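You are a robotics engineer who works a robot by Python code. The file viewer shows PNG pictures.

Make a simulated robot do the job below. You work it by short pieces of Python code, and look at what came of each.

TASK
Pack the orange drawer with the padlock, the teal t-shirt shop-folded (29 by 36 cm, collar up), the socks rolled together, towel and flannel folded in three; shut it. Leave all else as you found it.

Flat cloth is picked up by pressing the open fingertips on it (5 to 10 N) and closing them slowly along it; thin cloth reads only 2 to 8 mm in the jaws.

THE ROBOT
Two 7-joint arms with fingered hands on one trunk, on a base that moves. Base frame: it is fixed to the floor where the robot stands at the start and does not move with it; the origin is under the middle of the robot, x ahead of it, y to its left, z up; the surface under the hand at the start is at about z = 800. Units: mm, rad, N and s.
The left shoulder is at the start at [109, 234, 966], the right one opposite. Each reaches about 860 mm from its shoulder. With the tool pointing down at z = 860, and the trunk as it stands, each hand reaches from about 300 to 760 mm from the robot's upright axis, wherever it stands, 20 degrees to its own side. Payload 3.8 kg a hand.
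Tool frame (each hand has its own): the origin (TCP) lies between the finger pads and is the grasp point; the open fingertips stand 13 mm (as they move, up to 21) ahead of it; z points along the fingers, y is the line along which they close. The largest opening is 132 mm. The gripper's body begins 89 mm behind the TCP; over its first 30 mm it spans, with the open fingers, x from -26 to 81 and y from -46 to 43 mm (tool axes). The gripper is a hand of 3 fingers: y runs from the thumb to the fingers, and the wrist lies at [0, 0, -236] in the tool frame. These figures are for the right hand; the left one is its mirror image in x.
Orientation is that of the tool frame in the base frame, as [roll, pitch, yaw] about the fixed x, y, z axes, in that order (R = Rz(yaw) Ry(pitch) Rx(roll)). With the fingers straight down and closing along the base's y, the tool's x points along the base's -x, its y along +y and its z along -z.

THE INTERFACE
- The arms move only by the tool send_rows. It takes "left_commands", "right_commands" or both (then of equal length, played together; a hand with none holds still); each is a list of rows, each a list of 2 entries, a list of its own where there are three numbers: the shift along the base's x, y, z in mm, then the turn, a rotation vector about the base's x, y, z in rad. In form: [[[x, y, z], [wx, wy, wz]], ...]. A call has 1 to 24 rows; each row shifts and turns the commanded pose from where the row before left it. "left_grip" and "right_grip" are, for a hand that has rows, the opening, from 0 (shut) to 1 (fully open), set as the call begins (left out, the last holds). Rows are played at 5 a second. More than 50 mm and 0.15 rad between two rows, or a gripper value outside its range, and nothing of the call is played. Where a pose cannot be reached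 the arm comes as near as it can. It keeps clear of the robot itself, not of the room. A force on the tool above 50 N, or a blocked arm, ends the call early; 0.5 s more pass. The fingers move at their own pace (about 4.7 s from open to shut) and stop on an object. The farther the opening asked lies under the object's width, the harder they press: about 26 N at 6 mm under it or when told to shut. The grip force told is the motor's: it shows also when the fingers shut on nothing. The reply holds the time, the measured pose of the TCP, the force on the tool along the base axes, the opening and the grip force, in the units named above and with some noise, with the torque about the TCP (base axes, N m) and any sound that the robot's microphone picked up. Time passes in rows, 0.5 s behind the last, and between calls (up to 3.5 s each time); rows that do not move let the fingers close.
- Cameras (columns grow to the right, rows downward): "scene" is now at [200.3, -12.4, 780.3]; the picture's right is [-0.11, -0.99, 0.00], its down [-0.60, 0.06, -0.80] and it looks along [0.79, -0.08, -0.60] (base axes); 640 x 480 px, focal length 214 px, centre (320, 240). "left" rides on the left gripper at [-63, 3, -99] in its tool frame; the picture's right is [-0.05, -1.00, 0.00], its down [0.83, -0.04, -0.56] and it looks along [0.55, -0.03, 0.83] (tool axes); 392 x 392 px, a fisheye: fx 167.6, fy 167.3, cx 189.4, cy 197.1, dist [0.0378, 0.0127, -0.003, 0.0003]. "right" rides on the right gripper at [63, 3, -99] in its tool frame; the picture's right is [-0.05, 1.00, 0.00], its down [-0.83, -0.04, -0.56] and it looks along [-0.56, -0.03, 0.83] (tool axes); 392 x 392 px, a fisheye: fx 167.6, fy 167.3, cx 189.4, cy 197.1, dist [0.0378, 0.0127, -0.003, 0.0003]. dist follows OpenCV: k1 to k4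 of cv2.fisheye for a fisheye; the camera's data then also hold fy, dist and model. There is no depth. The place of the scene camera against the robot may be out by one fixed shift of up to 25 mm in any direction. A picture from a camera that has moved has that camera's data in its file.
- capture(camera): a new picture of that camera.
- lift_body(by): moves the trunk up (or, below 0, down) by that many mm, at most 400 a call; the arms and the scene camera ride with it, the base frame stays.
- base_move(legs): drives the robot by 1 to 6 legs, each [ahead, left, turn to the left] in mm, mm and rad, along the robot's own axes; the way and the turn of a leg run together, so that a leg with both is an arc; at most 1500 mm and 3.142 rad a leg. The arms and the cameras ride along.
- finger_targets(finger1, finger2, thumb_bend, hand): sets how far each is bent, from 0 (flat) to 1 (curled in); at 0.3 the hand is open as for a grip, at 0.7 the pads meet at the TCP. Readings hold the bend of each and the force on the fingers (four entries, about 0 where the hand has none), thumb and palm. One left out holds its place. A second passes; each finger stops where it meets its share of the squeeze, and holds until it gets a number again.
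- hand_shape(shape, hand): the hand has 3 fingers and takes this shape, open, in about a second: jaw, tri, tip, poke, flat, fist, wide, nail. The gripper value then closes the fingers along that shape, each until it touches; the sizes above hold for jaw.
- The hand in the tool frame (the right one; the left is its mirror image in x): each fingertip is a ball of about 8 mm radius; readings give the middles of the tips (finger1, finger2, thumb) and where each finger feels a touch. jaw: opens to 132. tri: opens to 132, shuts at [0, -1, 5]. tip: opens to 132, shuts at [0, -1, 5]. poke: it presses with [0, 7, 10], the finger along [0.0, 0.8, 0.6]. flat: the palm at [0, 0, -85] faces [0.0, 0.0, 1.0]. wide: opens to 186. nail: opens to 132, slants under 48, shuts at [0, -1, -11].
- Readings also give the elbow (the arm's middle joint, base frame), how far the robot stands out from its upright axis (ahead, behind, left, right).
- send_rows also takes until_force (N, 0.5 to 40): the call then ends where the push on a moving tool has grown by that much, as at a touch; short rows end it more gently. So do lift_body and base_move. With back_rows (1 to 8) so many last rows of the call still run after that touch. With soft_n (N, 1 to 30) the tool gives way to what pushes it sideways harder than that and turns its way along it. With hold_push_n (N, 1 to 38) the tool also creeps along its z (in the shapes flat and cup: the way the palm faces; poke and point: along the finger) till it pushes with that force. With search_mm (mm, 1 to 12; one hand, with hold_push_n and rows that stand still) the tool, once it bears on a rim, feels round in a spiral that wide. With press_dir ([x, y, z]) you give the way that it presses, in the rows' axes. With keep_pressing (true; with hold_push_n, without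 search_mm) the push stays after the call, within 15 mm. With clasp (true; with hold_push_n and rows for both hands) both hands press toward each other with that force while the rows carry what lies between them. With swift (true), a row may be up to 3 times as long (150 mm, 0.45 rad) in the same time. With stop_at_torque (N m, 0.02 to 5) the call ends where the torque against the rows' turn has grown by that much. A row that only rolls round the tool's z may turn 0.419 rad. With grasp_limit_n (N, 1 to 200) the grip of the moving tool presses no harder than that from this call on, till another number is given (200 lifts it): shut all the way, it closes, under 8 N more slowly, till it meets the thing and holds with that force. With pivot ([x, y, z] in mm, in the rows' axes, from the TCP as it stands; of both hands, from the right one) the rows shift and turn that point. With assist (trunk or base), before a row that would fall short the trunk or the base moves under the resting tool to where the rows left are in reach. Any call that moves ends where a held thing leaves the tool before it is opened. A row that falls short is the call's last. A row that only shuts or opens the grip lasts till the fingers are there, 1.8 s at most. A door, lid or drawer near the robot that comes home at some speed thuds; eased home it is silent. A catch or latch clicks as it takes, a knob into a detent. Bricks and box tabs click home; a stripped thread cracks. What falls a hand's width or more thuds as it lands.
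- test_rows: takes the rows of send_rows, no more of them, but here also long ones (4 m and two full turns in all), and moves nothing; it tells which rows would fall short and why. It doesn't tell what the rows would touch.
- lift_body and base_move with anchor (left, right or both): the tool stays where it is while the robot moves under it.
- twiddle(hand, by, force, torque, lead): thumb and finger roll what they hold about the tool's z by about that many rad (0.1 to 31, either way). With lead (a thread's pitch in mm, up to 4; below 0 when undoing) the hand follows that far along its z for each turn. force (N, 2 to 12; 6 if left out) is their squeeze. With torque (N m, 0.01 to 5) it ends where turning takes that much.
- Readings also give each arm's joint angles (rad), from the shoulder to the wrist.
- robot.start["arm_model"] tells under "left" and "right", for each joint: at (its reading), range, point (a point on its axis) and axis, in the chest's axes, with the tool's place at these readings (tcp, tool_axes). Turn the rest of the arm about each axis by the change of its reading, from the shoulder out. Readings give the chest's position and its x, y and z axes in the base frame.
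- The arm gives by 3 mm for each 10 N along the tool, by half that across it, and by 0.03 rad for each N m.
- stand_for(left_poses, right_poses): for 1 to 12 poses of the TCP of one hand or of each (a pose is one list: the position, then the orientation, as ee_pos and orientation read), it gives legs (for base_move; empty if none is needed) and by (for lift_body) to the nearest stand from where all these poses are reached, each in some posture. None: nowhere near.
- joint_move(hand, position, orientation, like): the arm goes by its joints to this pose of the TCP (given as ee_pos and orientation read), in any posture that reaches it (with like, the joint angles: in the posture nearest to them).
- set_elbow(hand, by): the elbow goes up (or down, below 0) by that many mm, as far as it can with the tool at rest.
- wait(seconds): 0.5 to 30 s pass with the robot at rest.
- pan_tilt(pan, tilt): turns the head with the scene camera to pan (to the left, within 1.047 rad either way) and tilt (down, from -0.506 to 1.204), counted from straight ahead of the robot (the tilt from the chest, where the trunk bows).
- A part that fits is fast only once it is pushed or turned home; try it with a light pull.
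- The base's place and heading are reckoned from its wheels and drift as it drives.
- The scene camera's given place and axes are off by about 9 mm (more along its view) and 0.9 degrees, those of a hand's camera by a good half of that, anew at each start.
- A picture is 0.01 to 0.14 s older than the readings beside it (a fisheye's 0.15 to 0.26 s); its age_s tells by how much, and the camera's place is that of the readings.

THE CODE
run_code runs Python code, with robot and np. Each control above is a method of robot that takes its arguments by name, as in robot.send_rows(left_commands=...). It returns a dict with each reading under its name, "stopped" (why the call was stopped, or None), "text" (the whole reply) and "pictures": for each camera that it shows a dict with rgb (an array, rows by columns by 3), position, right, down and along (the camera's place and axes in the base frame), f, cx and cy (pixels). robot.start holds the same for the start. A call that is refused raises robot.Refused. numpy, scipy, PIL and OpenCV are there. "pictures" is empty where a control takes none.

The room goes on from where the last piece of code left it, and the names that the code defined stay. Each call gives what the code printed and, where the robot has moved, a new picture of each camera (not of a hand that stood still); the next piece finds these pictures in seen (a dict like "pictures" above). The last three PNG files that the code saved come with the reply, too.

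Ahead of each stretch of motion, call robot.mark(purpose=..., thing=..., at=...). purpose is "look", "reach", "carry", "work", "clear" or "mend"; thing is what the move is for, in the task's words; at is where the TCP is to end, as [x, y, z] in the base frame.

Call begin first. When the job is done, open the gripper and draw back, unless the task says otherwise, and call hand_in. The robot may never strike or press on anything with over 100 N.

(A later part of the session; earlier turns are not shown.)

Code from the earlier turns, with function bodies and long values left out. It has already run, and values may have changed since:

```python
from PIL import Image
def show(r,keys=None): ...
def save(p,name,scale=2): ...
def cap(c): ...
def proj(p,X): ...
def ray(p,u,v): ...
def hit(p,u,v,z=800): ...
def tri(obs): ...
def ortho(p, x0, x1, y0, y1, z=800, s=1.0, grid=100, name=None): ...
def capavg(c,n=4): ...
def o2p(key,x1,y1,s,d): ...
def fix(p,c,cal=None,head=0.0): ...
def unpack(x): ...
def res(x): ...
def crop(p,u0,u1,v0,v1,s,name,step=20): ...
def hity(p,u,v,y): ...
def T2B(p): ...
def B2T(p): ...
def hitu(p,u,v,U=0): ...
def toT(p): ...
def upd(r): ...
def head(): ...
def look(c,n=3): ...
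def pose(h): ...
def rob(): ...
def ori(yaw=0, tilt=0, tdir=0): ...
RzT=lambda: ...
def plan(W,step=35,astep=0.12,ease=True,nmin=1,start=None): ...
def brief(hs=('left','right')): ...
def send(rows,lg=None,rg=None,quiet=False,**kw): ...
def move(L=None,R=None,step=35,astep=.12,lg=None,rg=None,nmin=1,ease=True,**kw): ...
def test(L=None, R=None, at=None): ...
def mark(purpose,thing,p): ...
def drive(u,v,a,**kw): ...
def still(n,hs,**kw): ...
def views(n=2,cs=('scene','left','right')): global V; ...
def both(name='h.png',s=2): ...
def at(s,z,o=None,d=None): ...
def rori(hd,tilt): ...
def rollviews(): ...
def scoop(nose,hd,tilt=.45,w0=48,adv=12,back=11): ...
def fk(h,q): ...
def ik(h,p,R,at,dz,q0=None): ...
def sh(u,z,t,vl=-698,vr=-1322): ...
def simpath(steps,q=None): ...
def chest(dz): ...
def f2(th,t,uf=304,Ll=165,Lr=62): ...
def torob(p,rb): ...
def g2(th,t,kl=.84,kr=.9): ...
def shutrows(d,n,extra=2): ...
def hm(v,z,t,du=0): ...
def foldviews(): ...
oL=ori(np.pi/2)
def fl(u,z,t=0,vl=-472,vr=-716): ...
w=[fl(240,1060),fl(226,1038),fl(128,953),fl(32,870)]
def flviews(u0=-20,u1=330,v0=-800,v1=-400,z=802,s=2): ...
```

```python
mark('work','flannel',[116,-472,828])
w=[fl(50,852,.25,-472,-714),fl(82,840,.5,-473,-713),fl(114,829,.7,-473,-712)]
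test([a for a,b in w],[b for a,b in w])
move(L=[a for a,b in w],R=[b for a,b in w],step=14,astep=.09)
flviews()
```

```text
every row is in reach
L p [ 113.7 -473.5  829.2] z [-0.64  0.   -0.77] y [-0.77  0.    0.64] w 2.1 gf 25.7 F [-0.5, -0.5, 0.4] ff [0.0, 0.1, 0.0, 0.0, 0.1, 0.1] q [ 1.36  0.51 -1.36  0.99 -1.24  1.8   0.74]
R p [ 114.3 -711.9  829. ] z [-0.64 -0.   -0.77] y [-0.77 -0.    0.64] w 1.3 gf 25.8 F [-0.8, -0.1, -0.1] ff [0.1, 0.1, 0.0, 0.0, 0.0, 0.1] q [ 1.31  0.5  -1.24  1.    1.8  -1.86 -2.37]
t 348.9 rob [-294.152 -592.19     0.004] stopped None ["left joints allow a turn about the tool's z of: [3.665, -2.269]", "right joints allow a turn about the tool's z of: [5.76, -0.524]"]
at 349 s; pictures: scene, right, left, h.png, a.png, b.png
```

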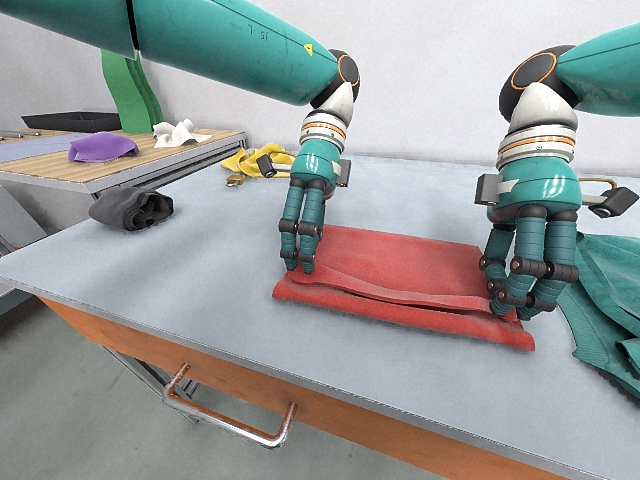

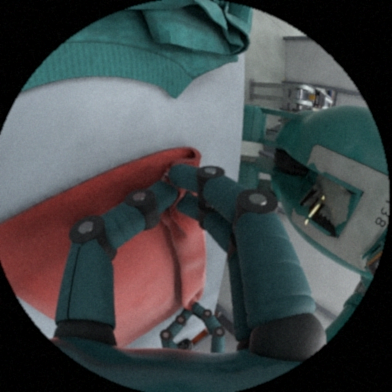

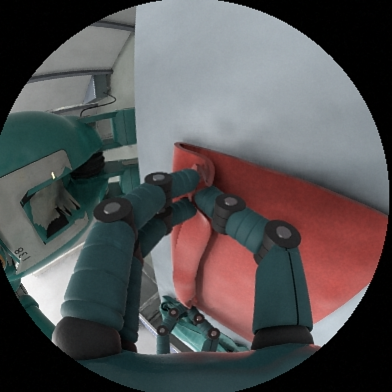

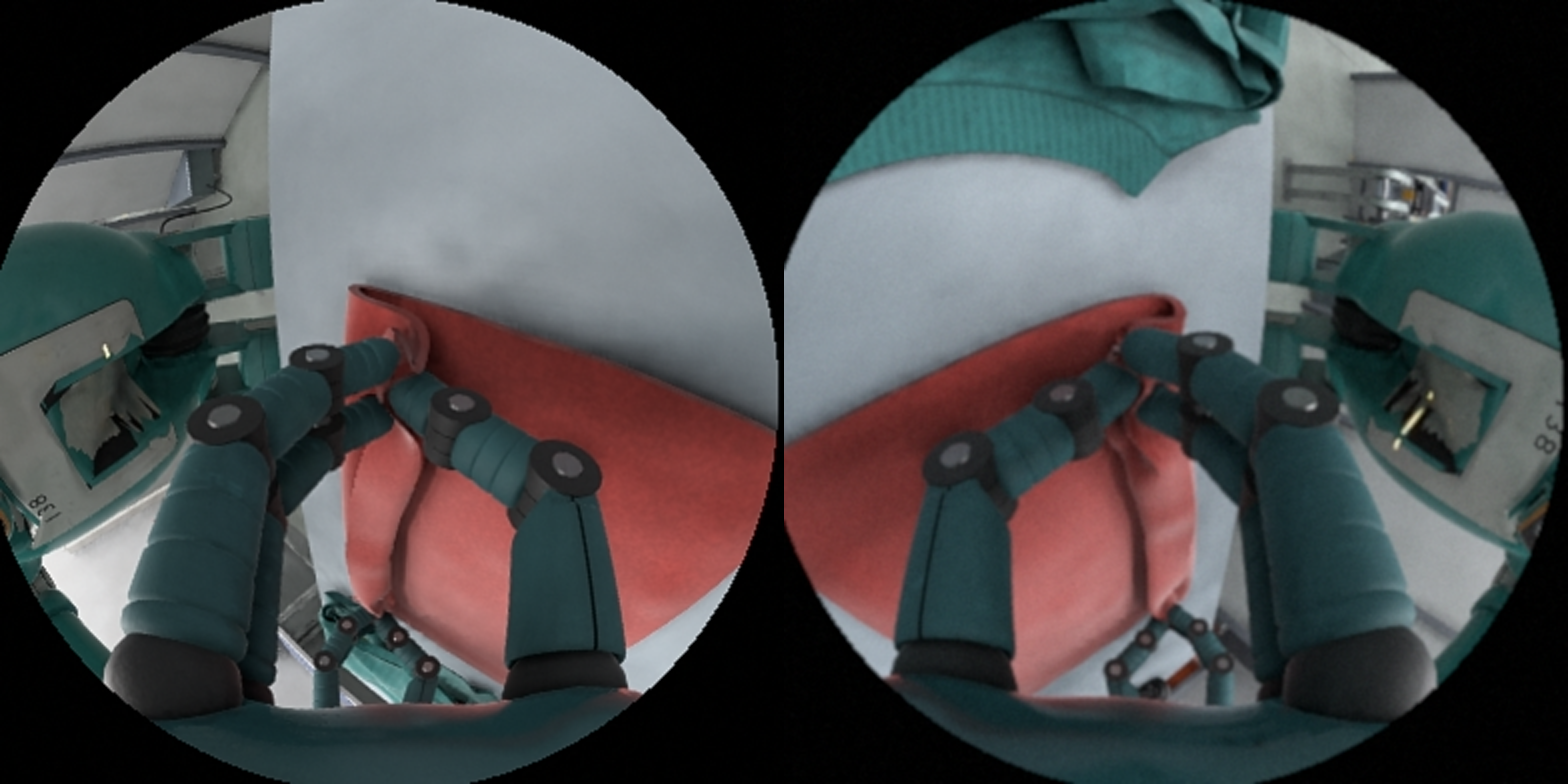

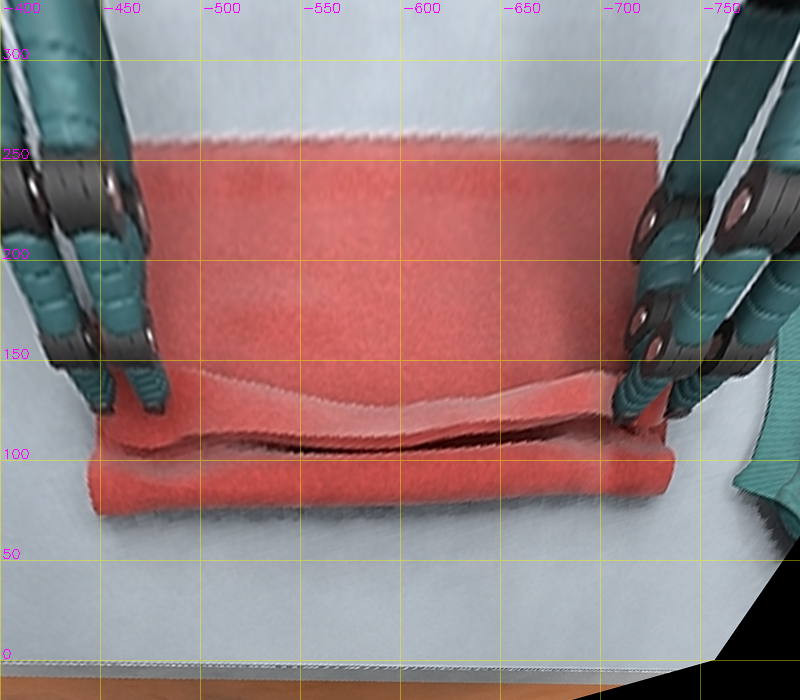

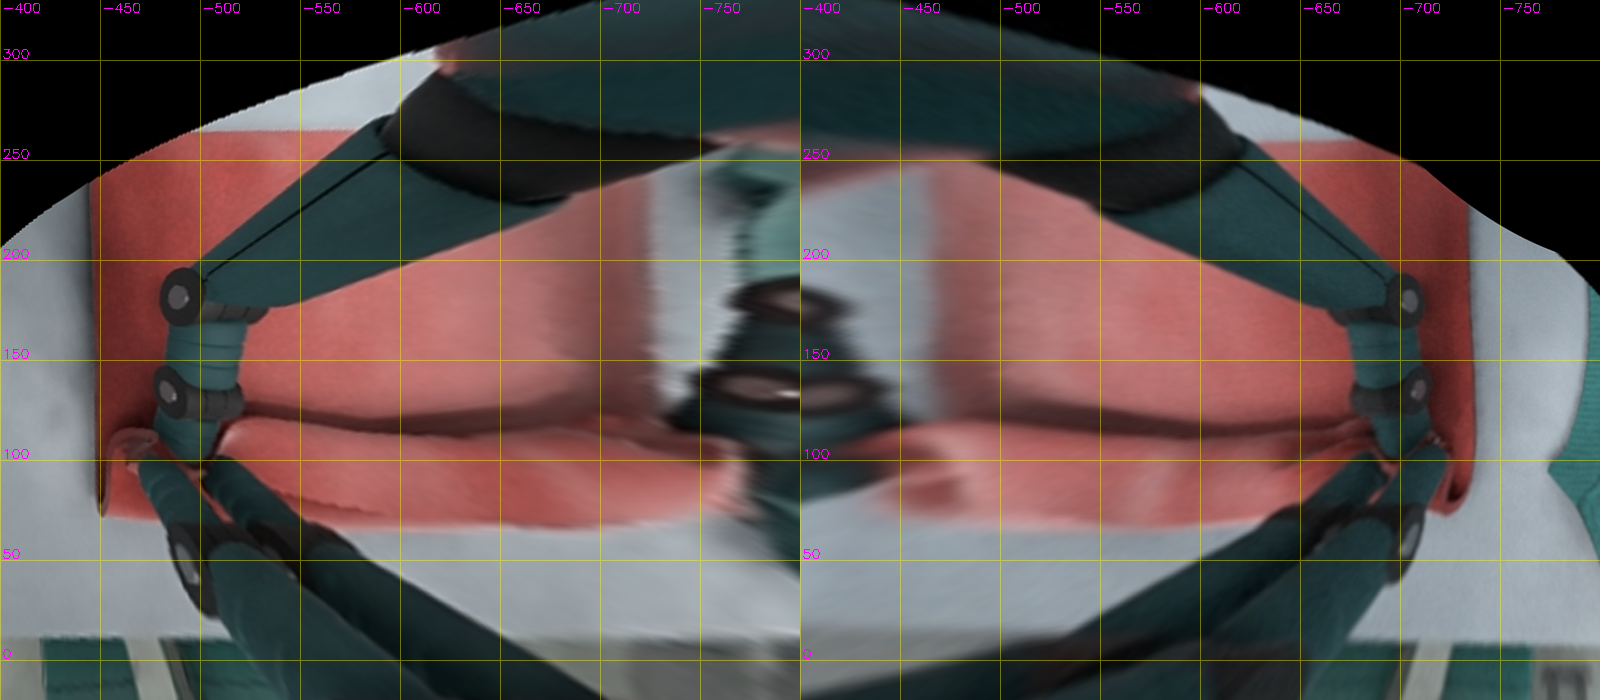

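```python
views(5)
crop(V['left'],140,260,120,330,5,'a.png');crop(V['right'],130,250,120,330,5,'b.png');crop(V['scene'],255,555,220,370,5,'c.png')
```

```text
at 349 s; pictures: a.png, b.png, c.png
```

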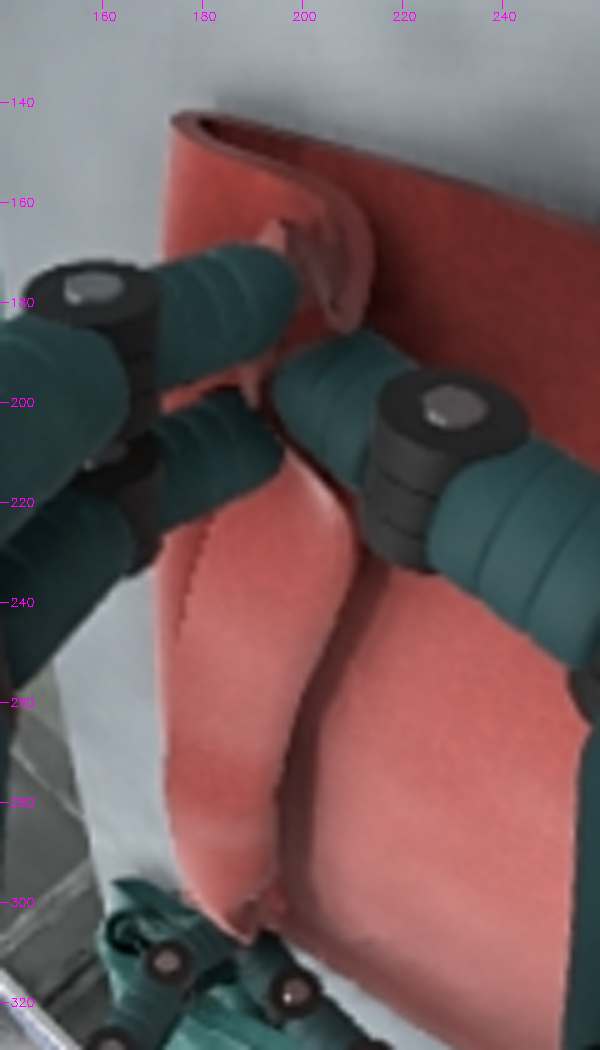

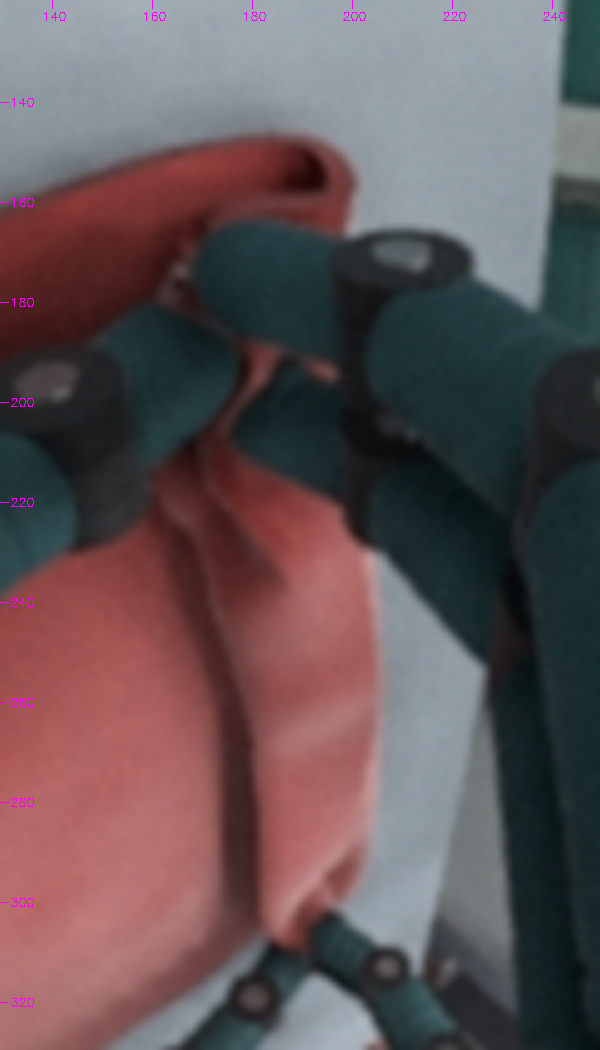

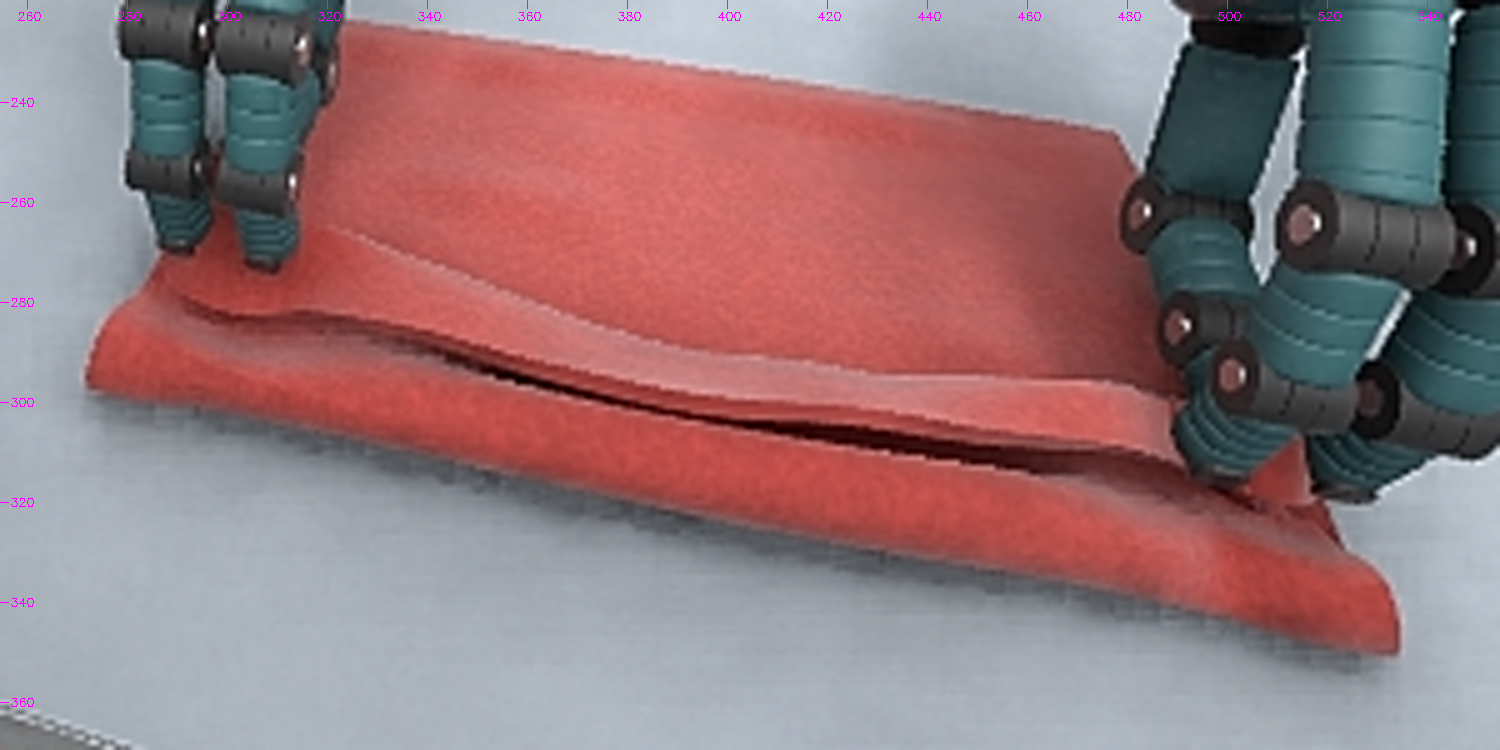

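```python
mark('clear','flannel',[190,-473,870])
w=[fl(120,824,.5,-473,-712),fl(128,821,.3,-473,-712)]
move(L=[a for a,b in w],R=[b for a,b in w],lg=14/132,rg=14/132,nmin=5,ease=False,quiet=True)
w=[fl(150,821,.1,-473,-712),fl(172,826,0,-473,-712),fl(215,870,0,-471,-712)]
move(L=[a for a,b in w],R=[b for a,b in w],step=14)
flviews()
```

```text
L p [ 214.9 -471.2  869.8] z [ 0.  0. -1.] y [-1.   -0.01 -0.  ] w 12.7 gf 0.1 F [0.1, -0.1, 0.3] ff [0.1, 0.0, 0.0, 0.0, 0.0, 0.0] q [ 1.46  0.74 -1.35  1.45 -1.65  1.4   1.01]
R p [ 215.2 -711.9  870.2] z [ 0.  0. -1.] y [-1. -0. -0.] w 13.8 gf 0.1 F [-0.2, 0.1, -0.1] ff [0.1, 0.0, 0.1, 0.0, 0.0, 0.0] q [ 1.38  0.73 -1.23  1.46  1.41 -1.48 -2.13]
t 353.3 rob [-294.152 -592.19     0.004] stopped None ["left joints allow a turn about the tool's z of: [4.014, -1.92]", "right joints allow a turn about the tool's z of: [5.411, -0.873]"]
at 353 s; pictures: scene, right, left, h.png, a.png, b.png
```

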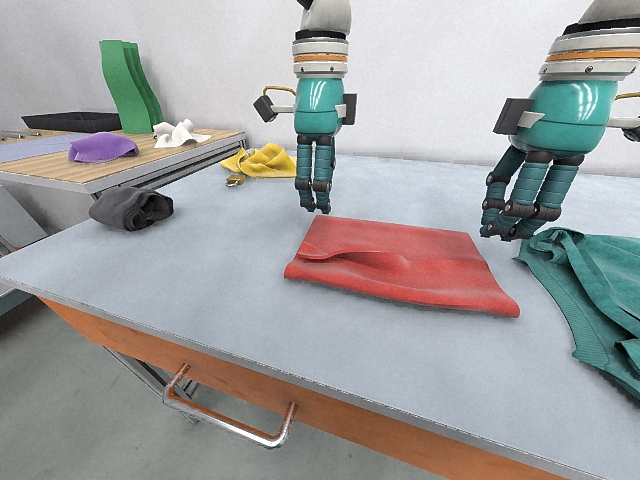

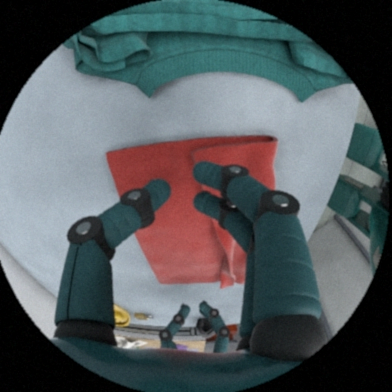

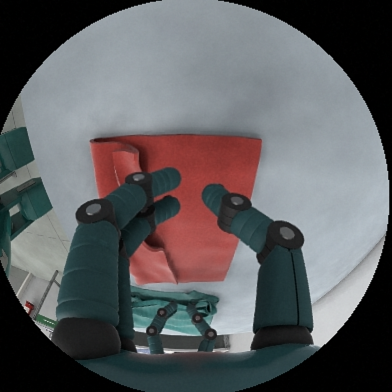

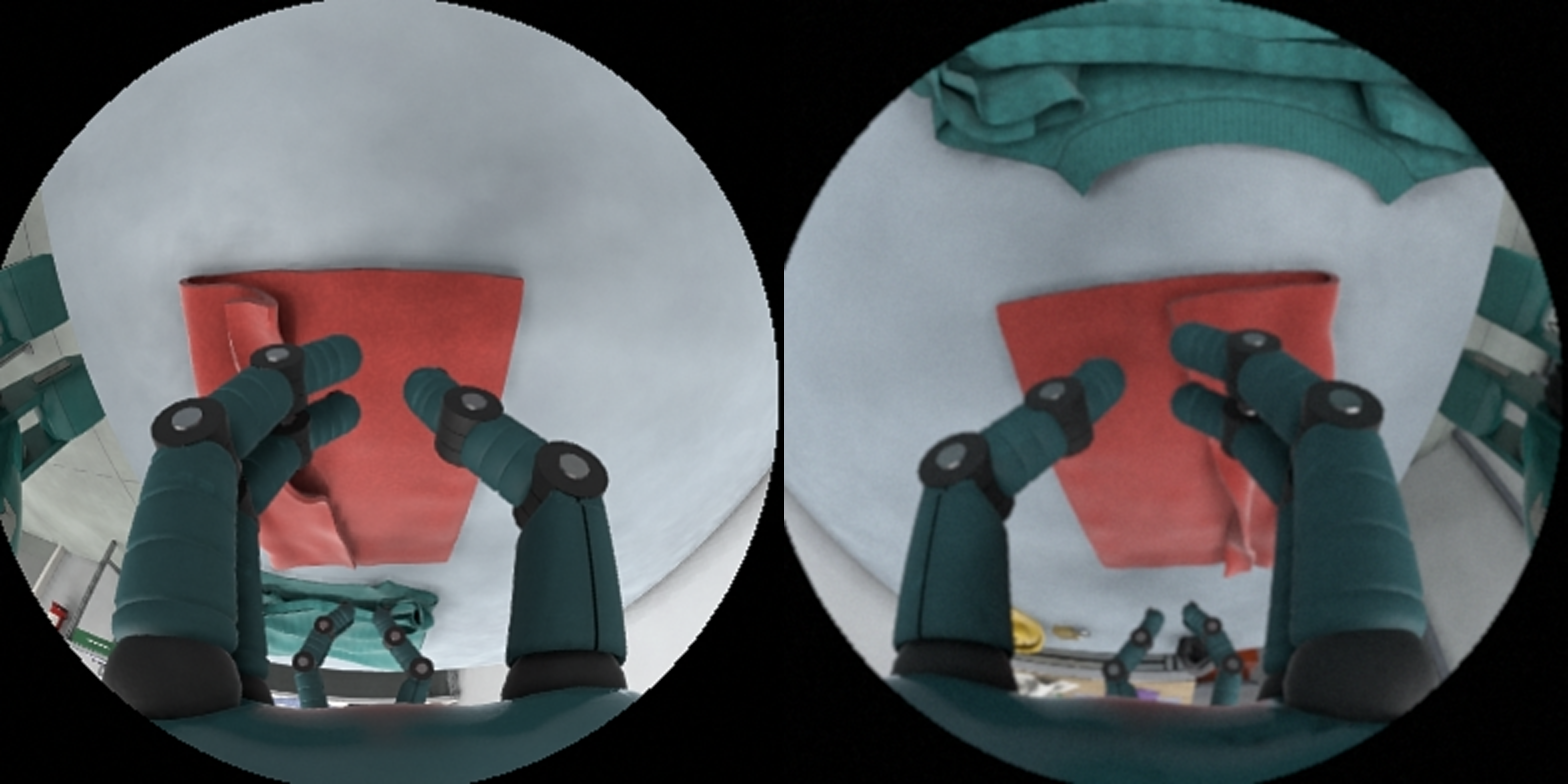

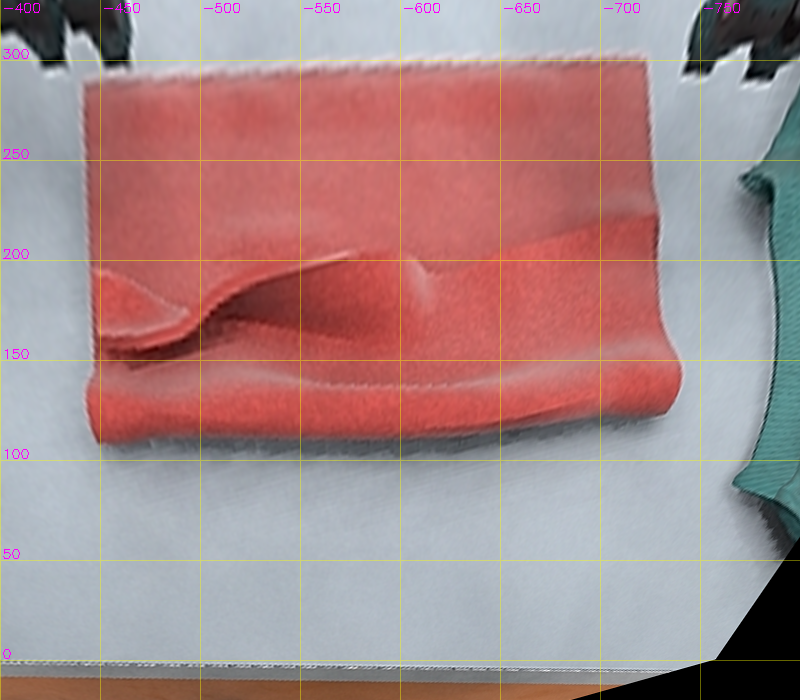

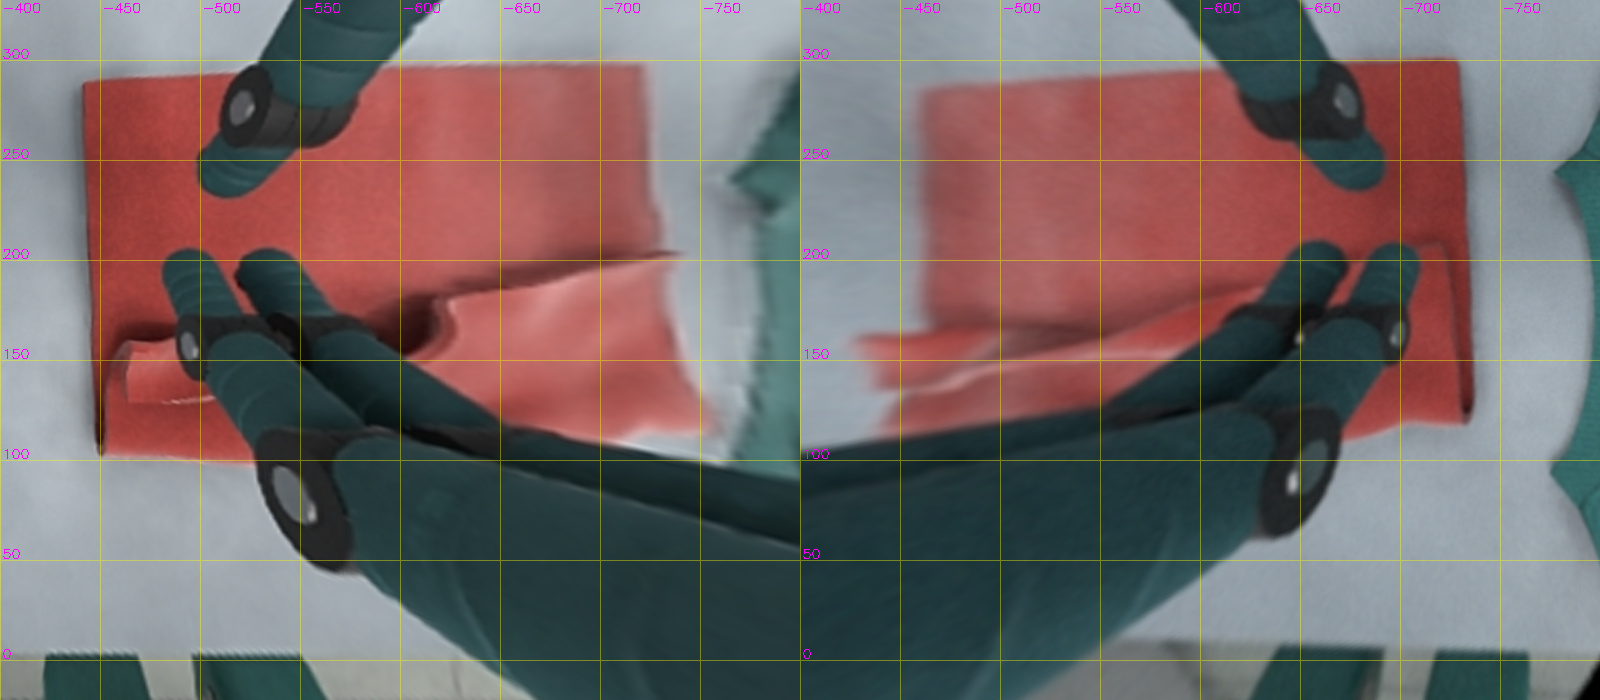

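```python
views(4)
crop(V['left'],80,200,120,300,5,'a.png');crop(V['right'],180,290,120,300,5,'b.png');crop(V['scene'],270,530,200,330,5,'c.png')
print(tri([(V['left'],113,152),(V['scene'],297,256)]))
```

```text
(array([ 137.211, -459.205,  816.519]), [0.30823887291728436, 0.30823887291727453])
at 353 s; pictures: a.png, b.png, c.png
```

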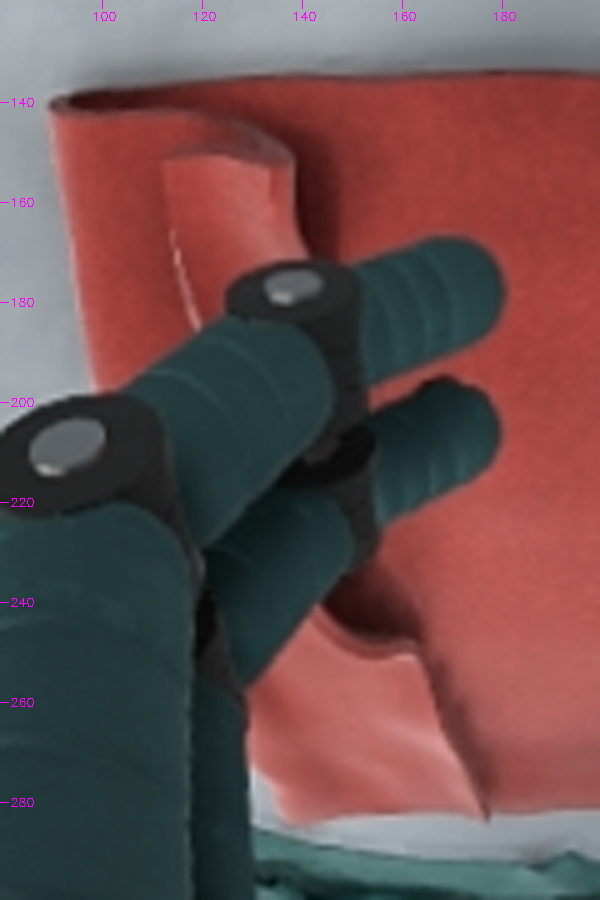

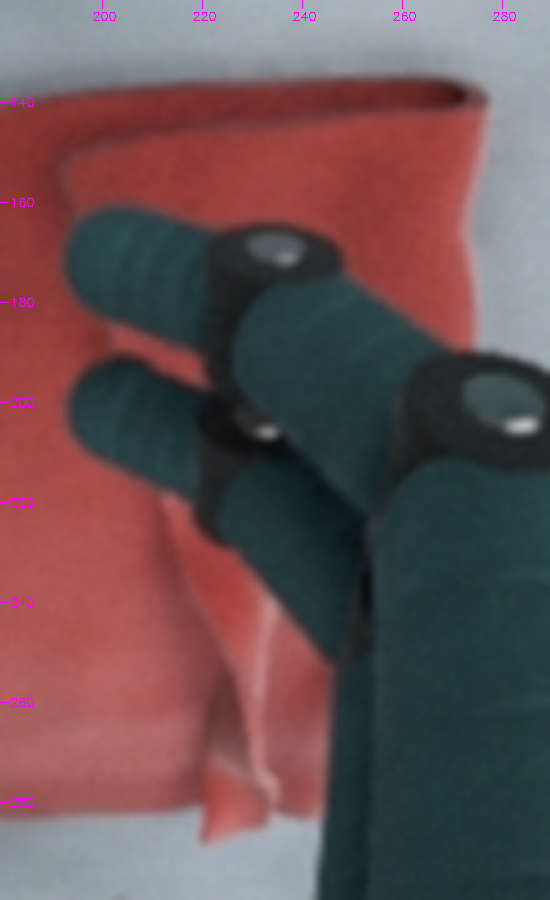

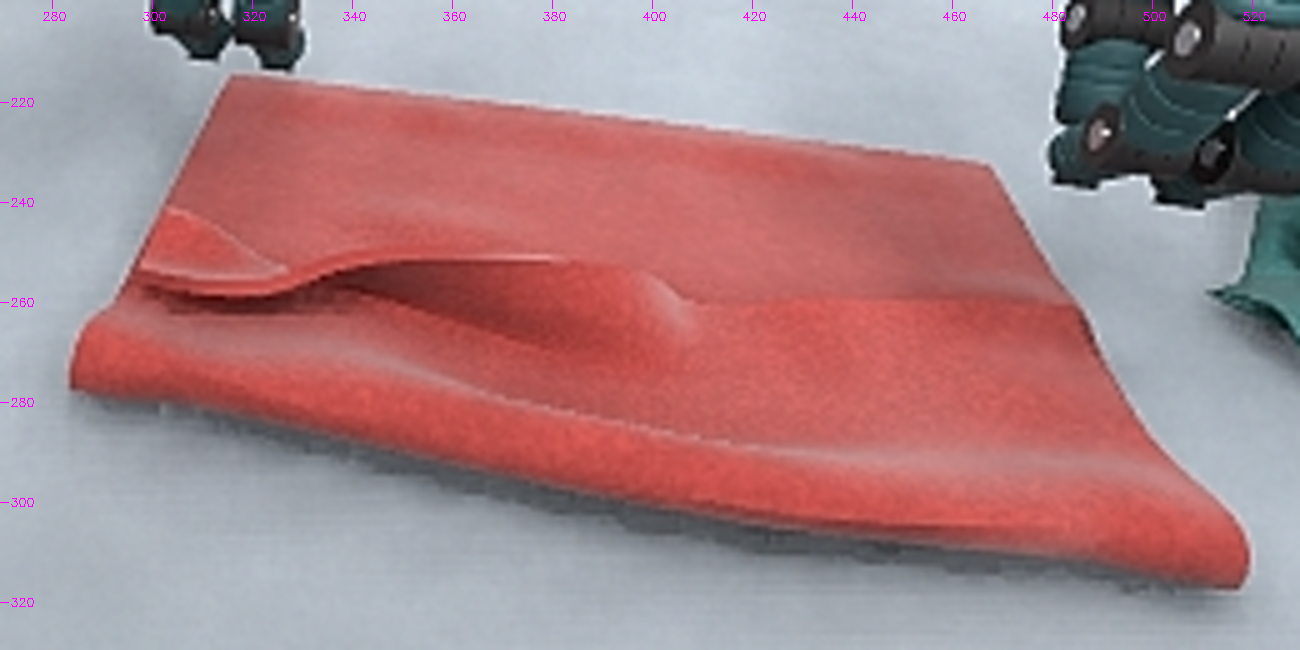

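```python
mark('reach','flannel',[290,-708,814])
oS=ori(np.pi/2,.15,0)
move(L=[([175,-535,862],oS)],R=[[288,-708,845]],lg=50/132,rg=26/132,step=20,quiet=True)
move(R=[[290,-708,823]],step=20,quiet=True)
still(6,['right'],hold_push_n=7)
still(7,['right'],hold_push_n=7,rg=0)
flviews(60,360)
```

```text
R p [ 290.2 -708.5  815. ] z [-0. -0. -1.] y [-1. -0.  0.] w 26.0 gf 0.1 F [-1.3, -0.6, 7.2] ff [0.1, 0.0, 0.0, 0.0, 0.0, 0.0] q [ 1.4   0.47 -1.23  0.88  1.39 -1.4  -2.46]
t 357.2 rob [-294.152 -592.19     0.004] stopped None ["right joints allow a turn about the tool's z of: [5.585, -0.524]"]
R p [ 290.9 -708.2  815.5] z [ 0.01 -0.   -1.  ] y [-1.   -0.   -0.01] w 0.0 gf 26.3 F [-0.4, -0.5, 7.1] ff [0.0, 0.1, 0.0, 0.0, 0.0, 0.0] q [ 1.39  0.48 -1.23  0.89  1.38 -1.39 -2.46]
t 360.4 rob [-294.152 -592.19     0.004] stopped None ["right joints allow a turn about the tool's z of: [5.585, -0.524]"]
at 360 s; pictures: scene, right, left, h.png, a.png, b.png
```

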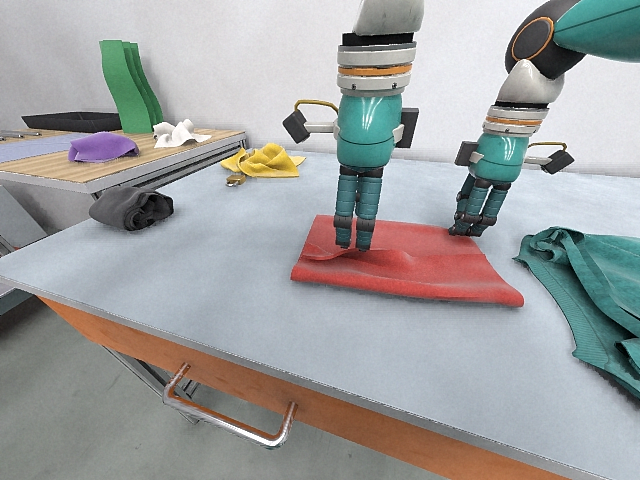

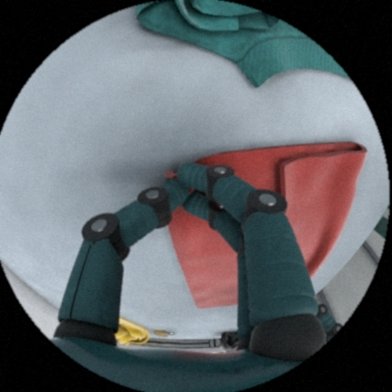

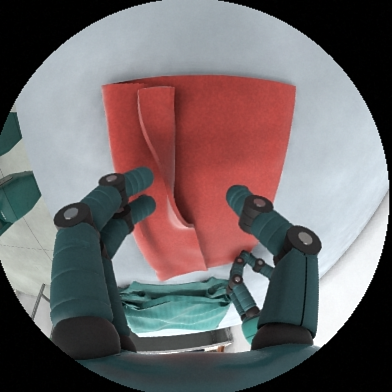

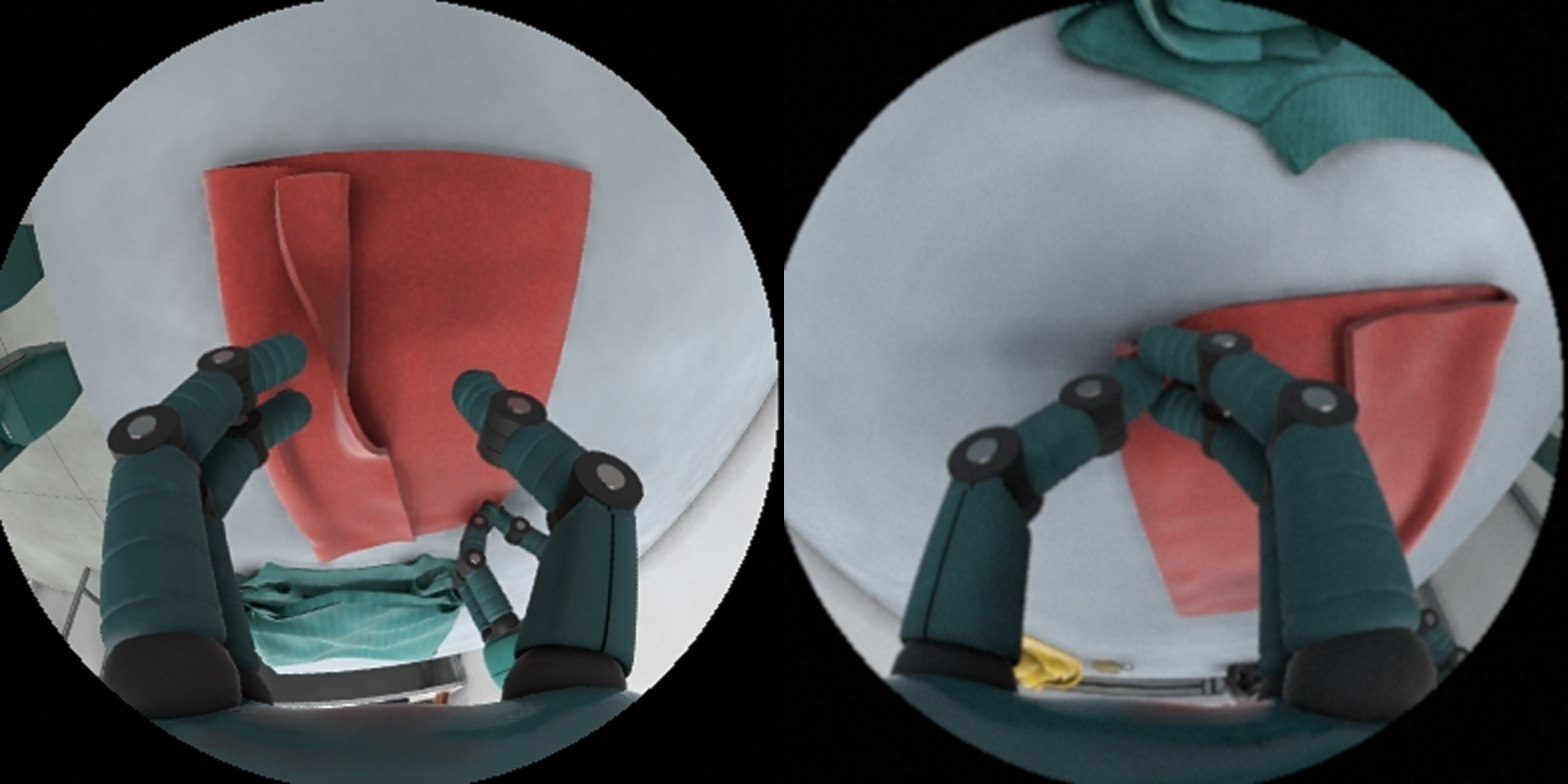

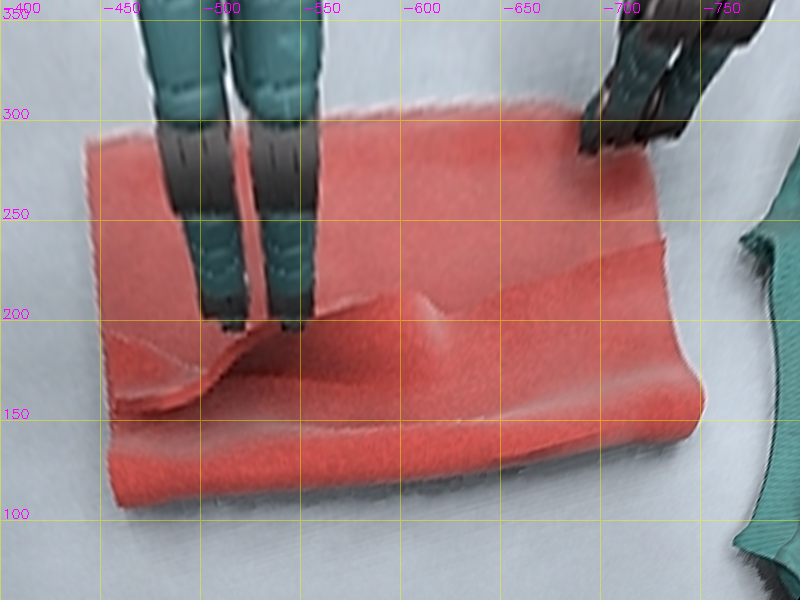

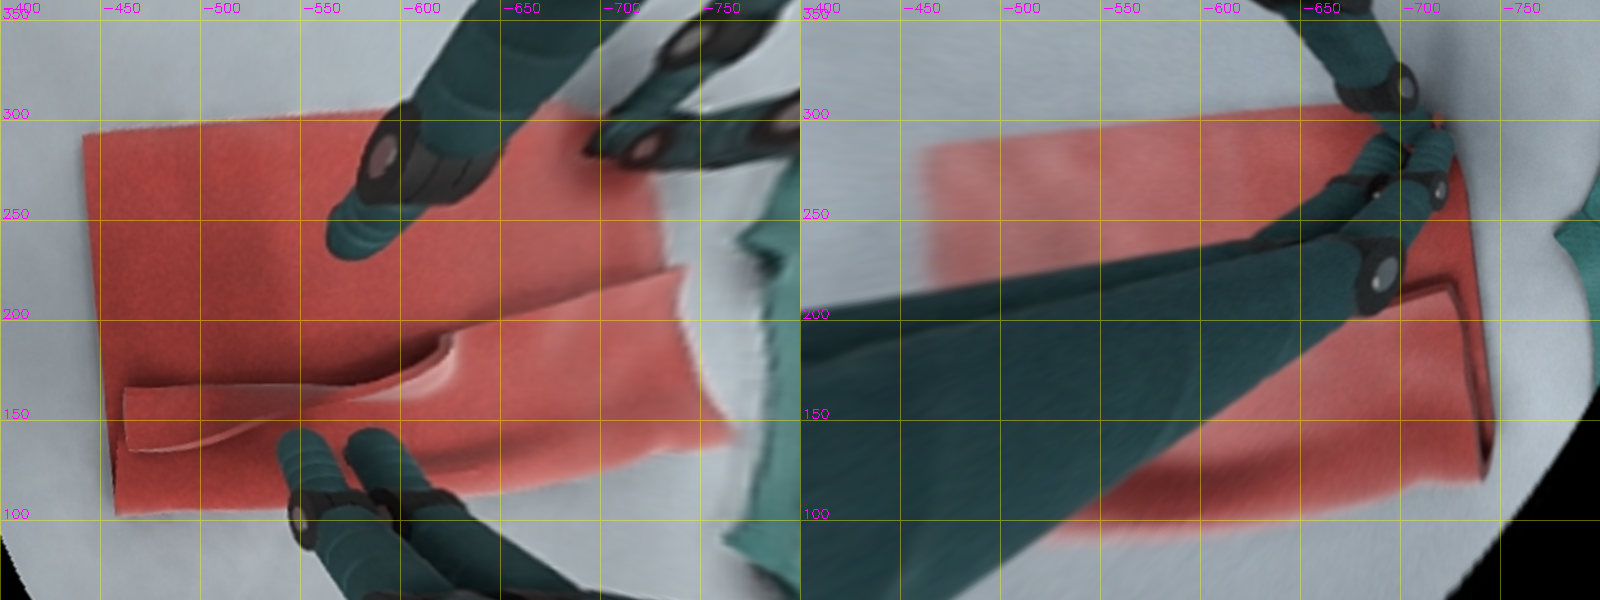

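```python
mark('mend','flannel',[245,-468,830])
move(L=[[170,-556,838],[174,-555,829],[192,-528,828],[210,-495,828],[232,-474,828],[250,-468,832],([268,-464,852],oL)],step=11)
flviews(60,360)
```

```text
L p [ 267.6 -464.6  852.6] z [ 0.01 -0.   -1.  ] y [-1.    0.   -0.01] w 48.6 gf 0.1 F [0.2, 0.0, 0.3] ff [0.0, 0.1, 0.1, 0.1, 0.0, 0.0] q [ 1.48  0.63 -1.36  1.14 -1.63  1.38  0.8 ]
t 364.6 rob [-294.152 -592.19     0.004] stopped None ["left joints allow a turn about the tool's z of: [3.665, -2.094]"]
at 365 s; pictures: scene, left, h.png, a.png, b.png
```

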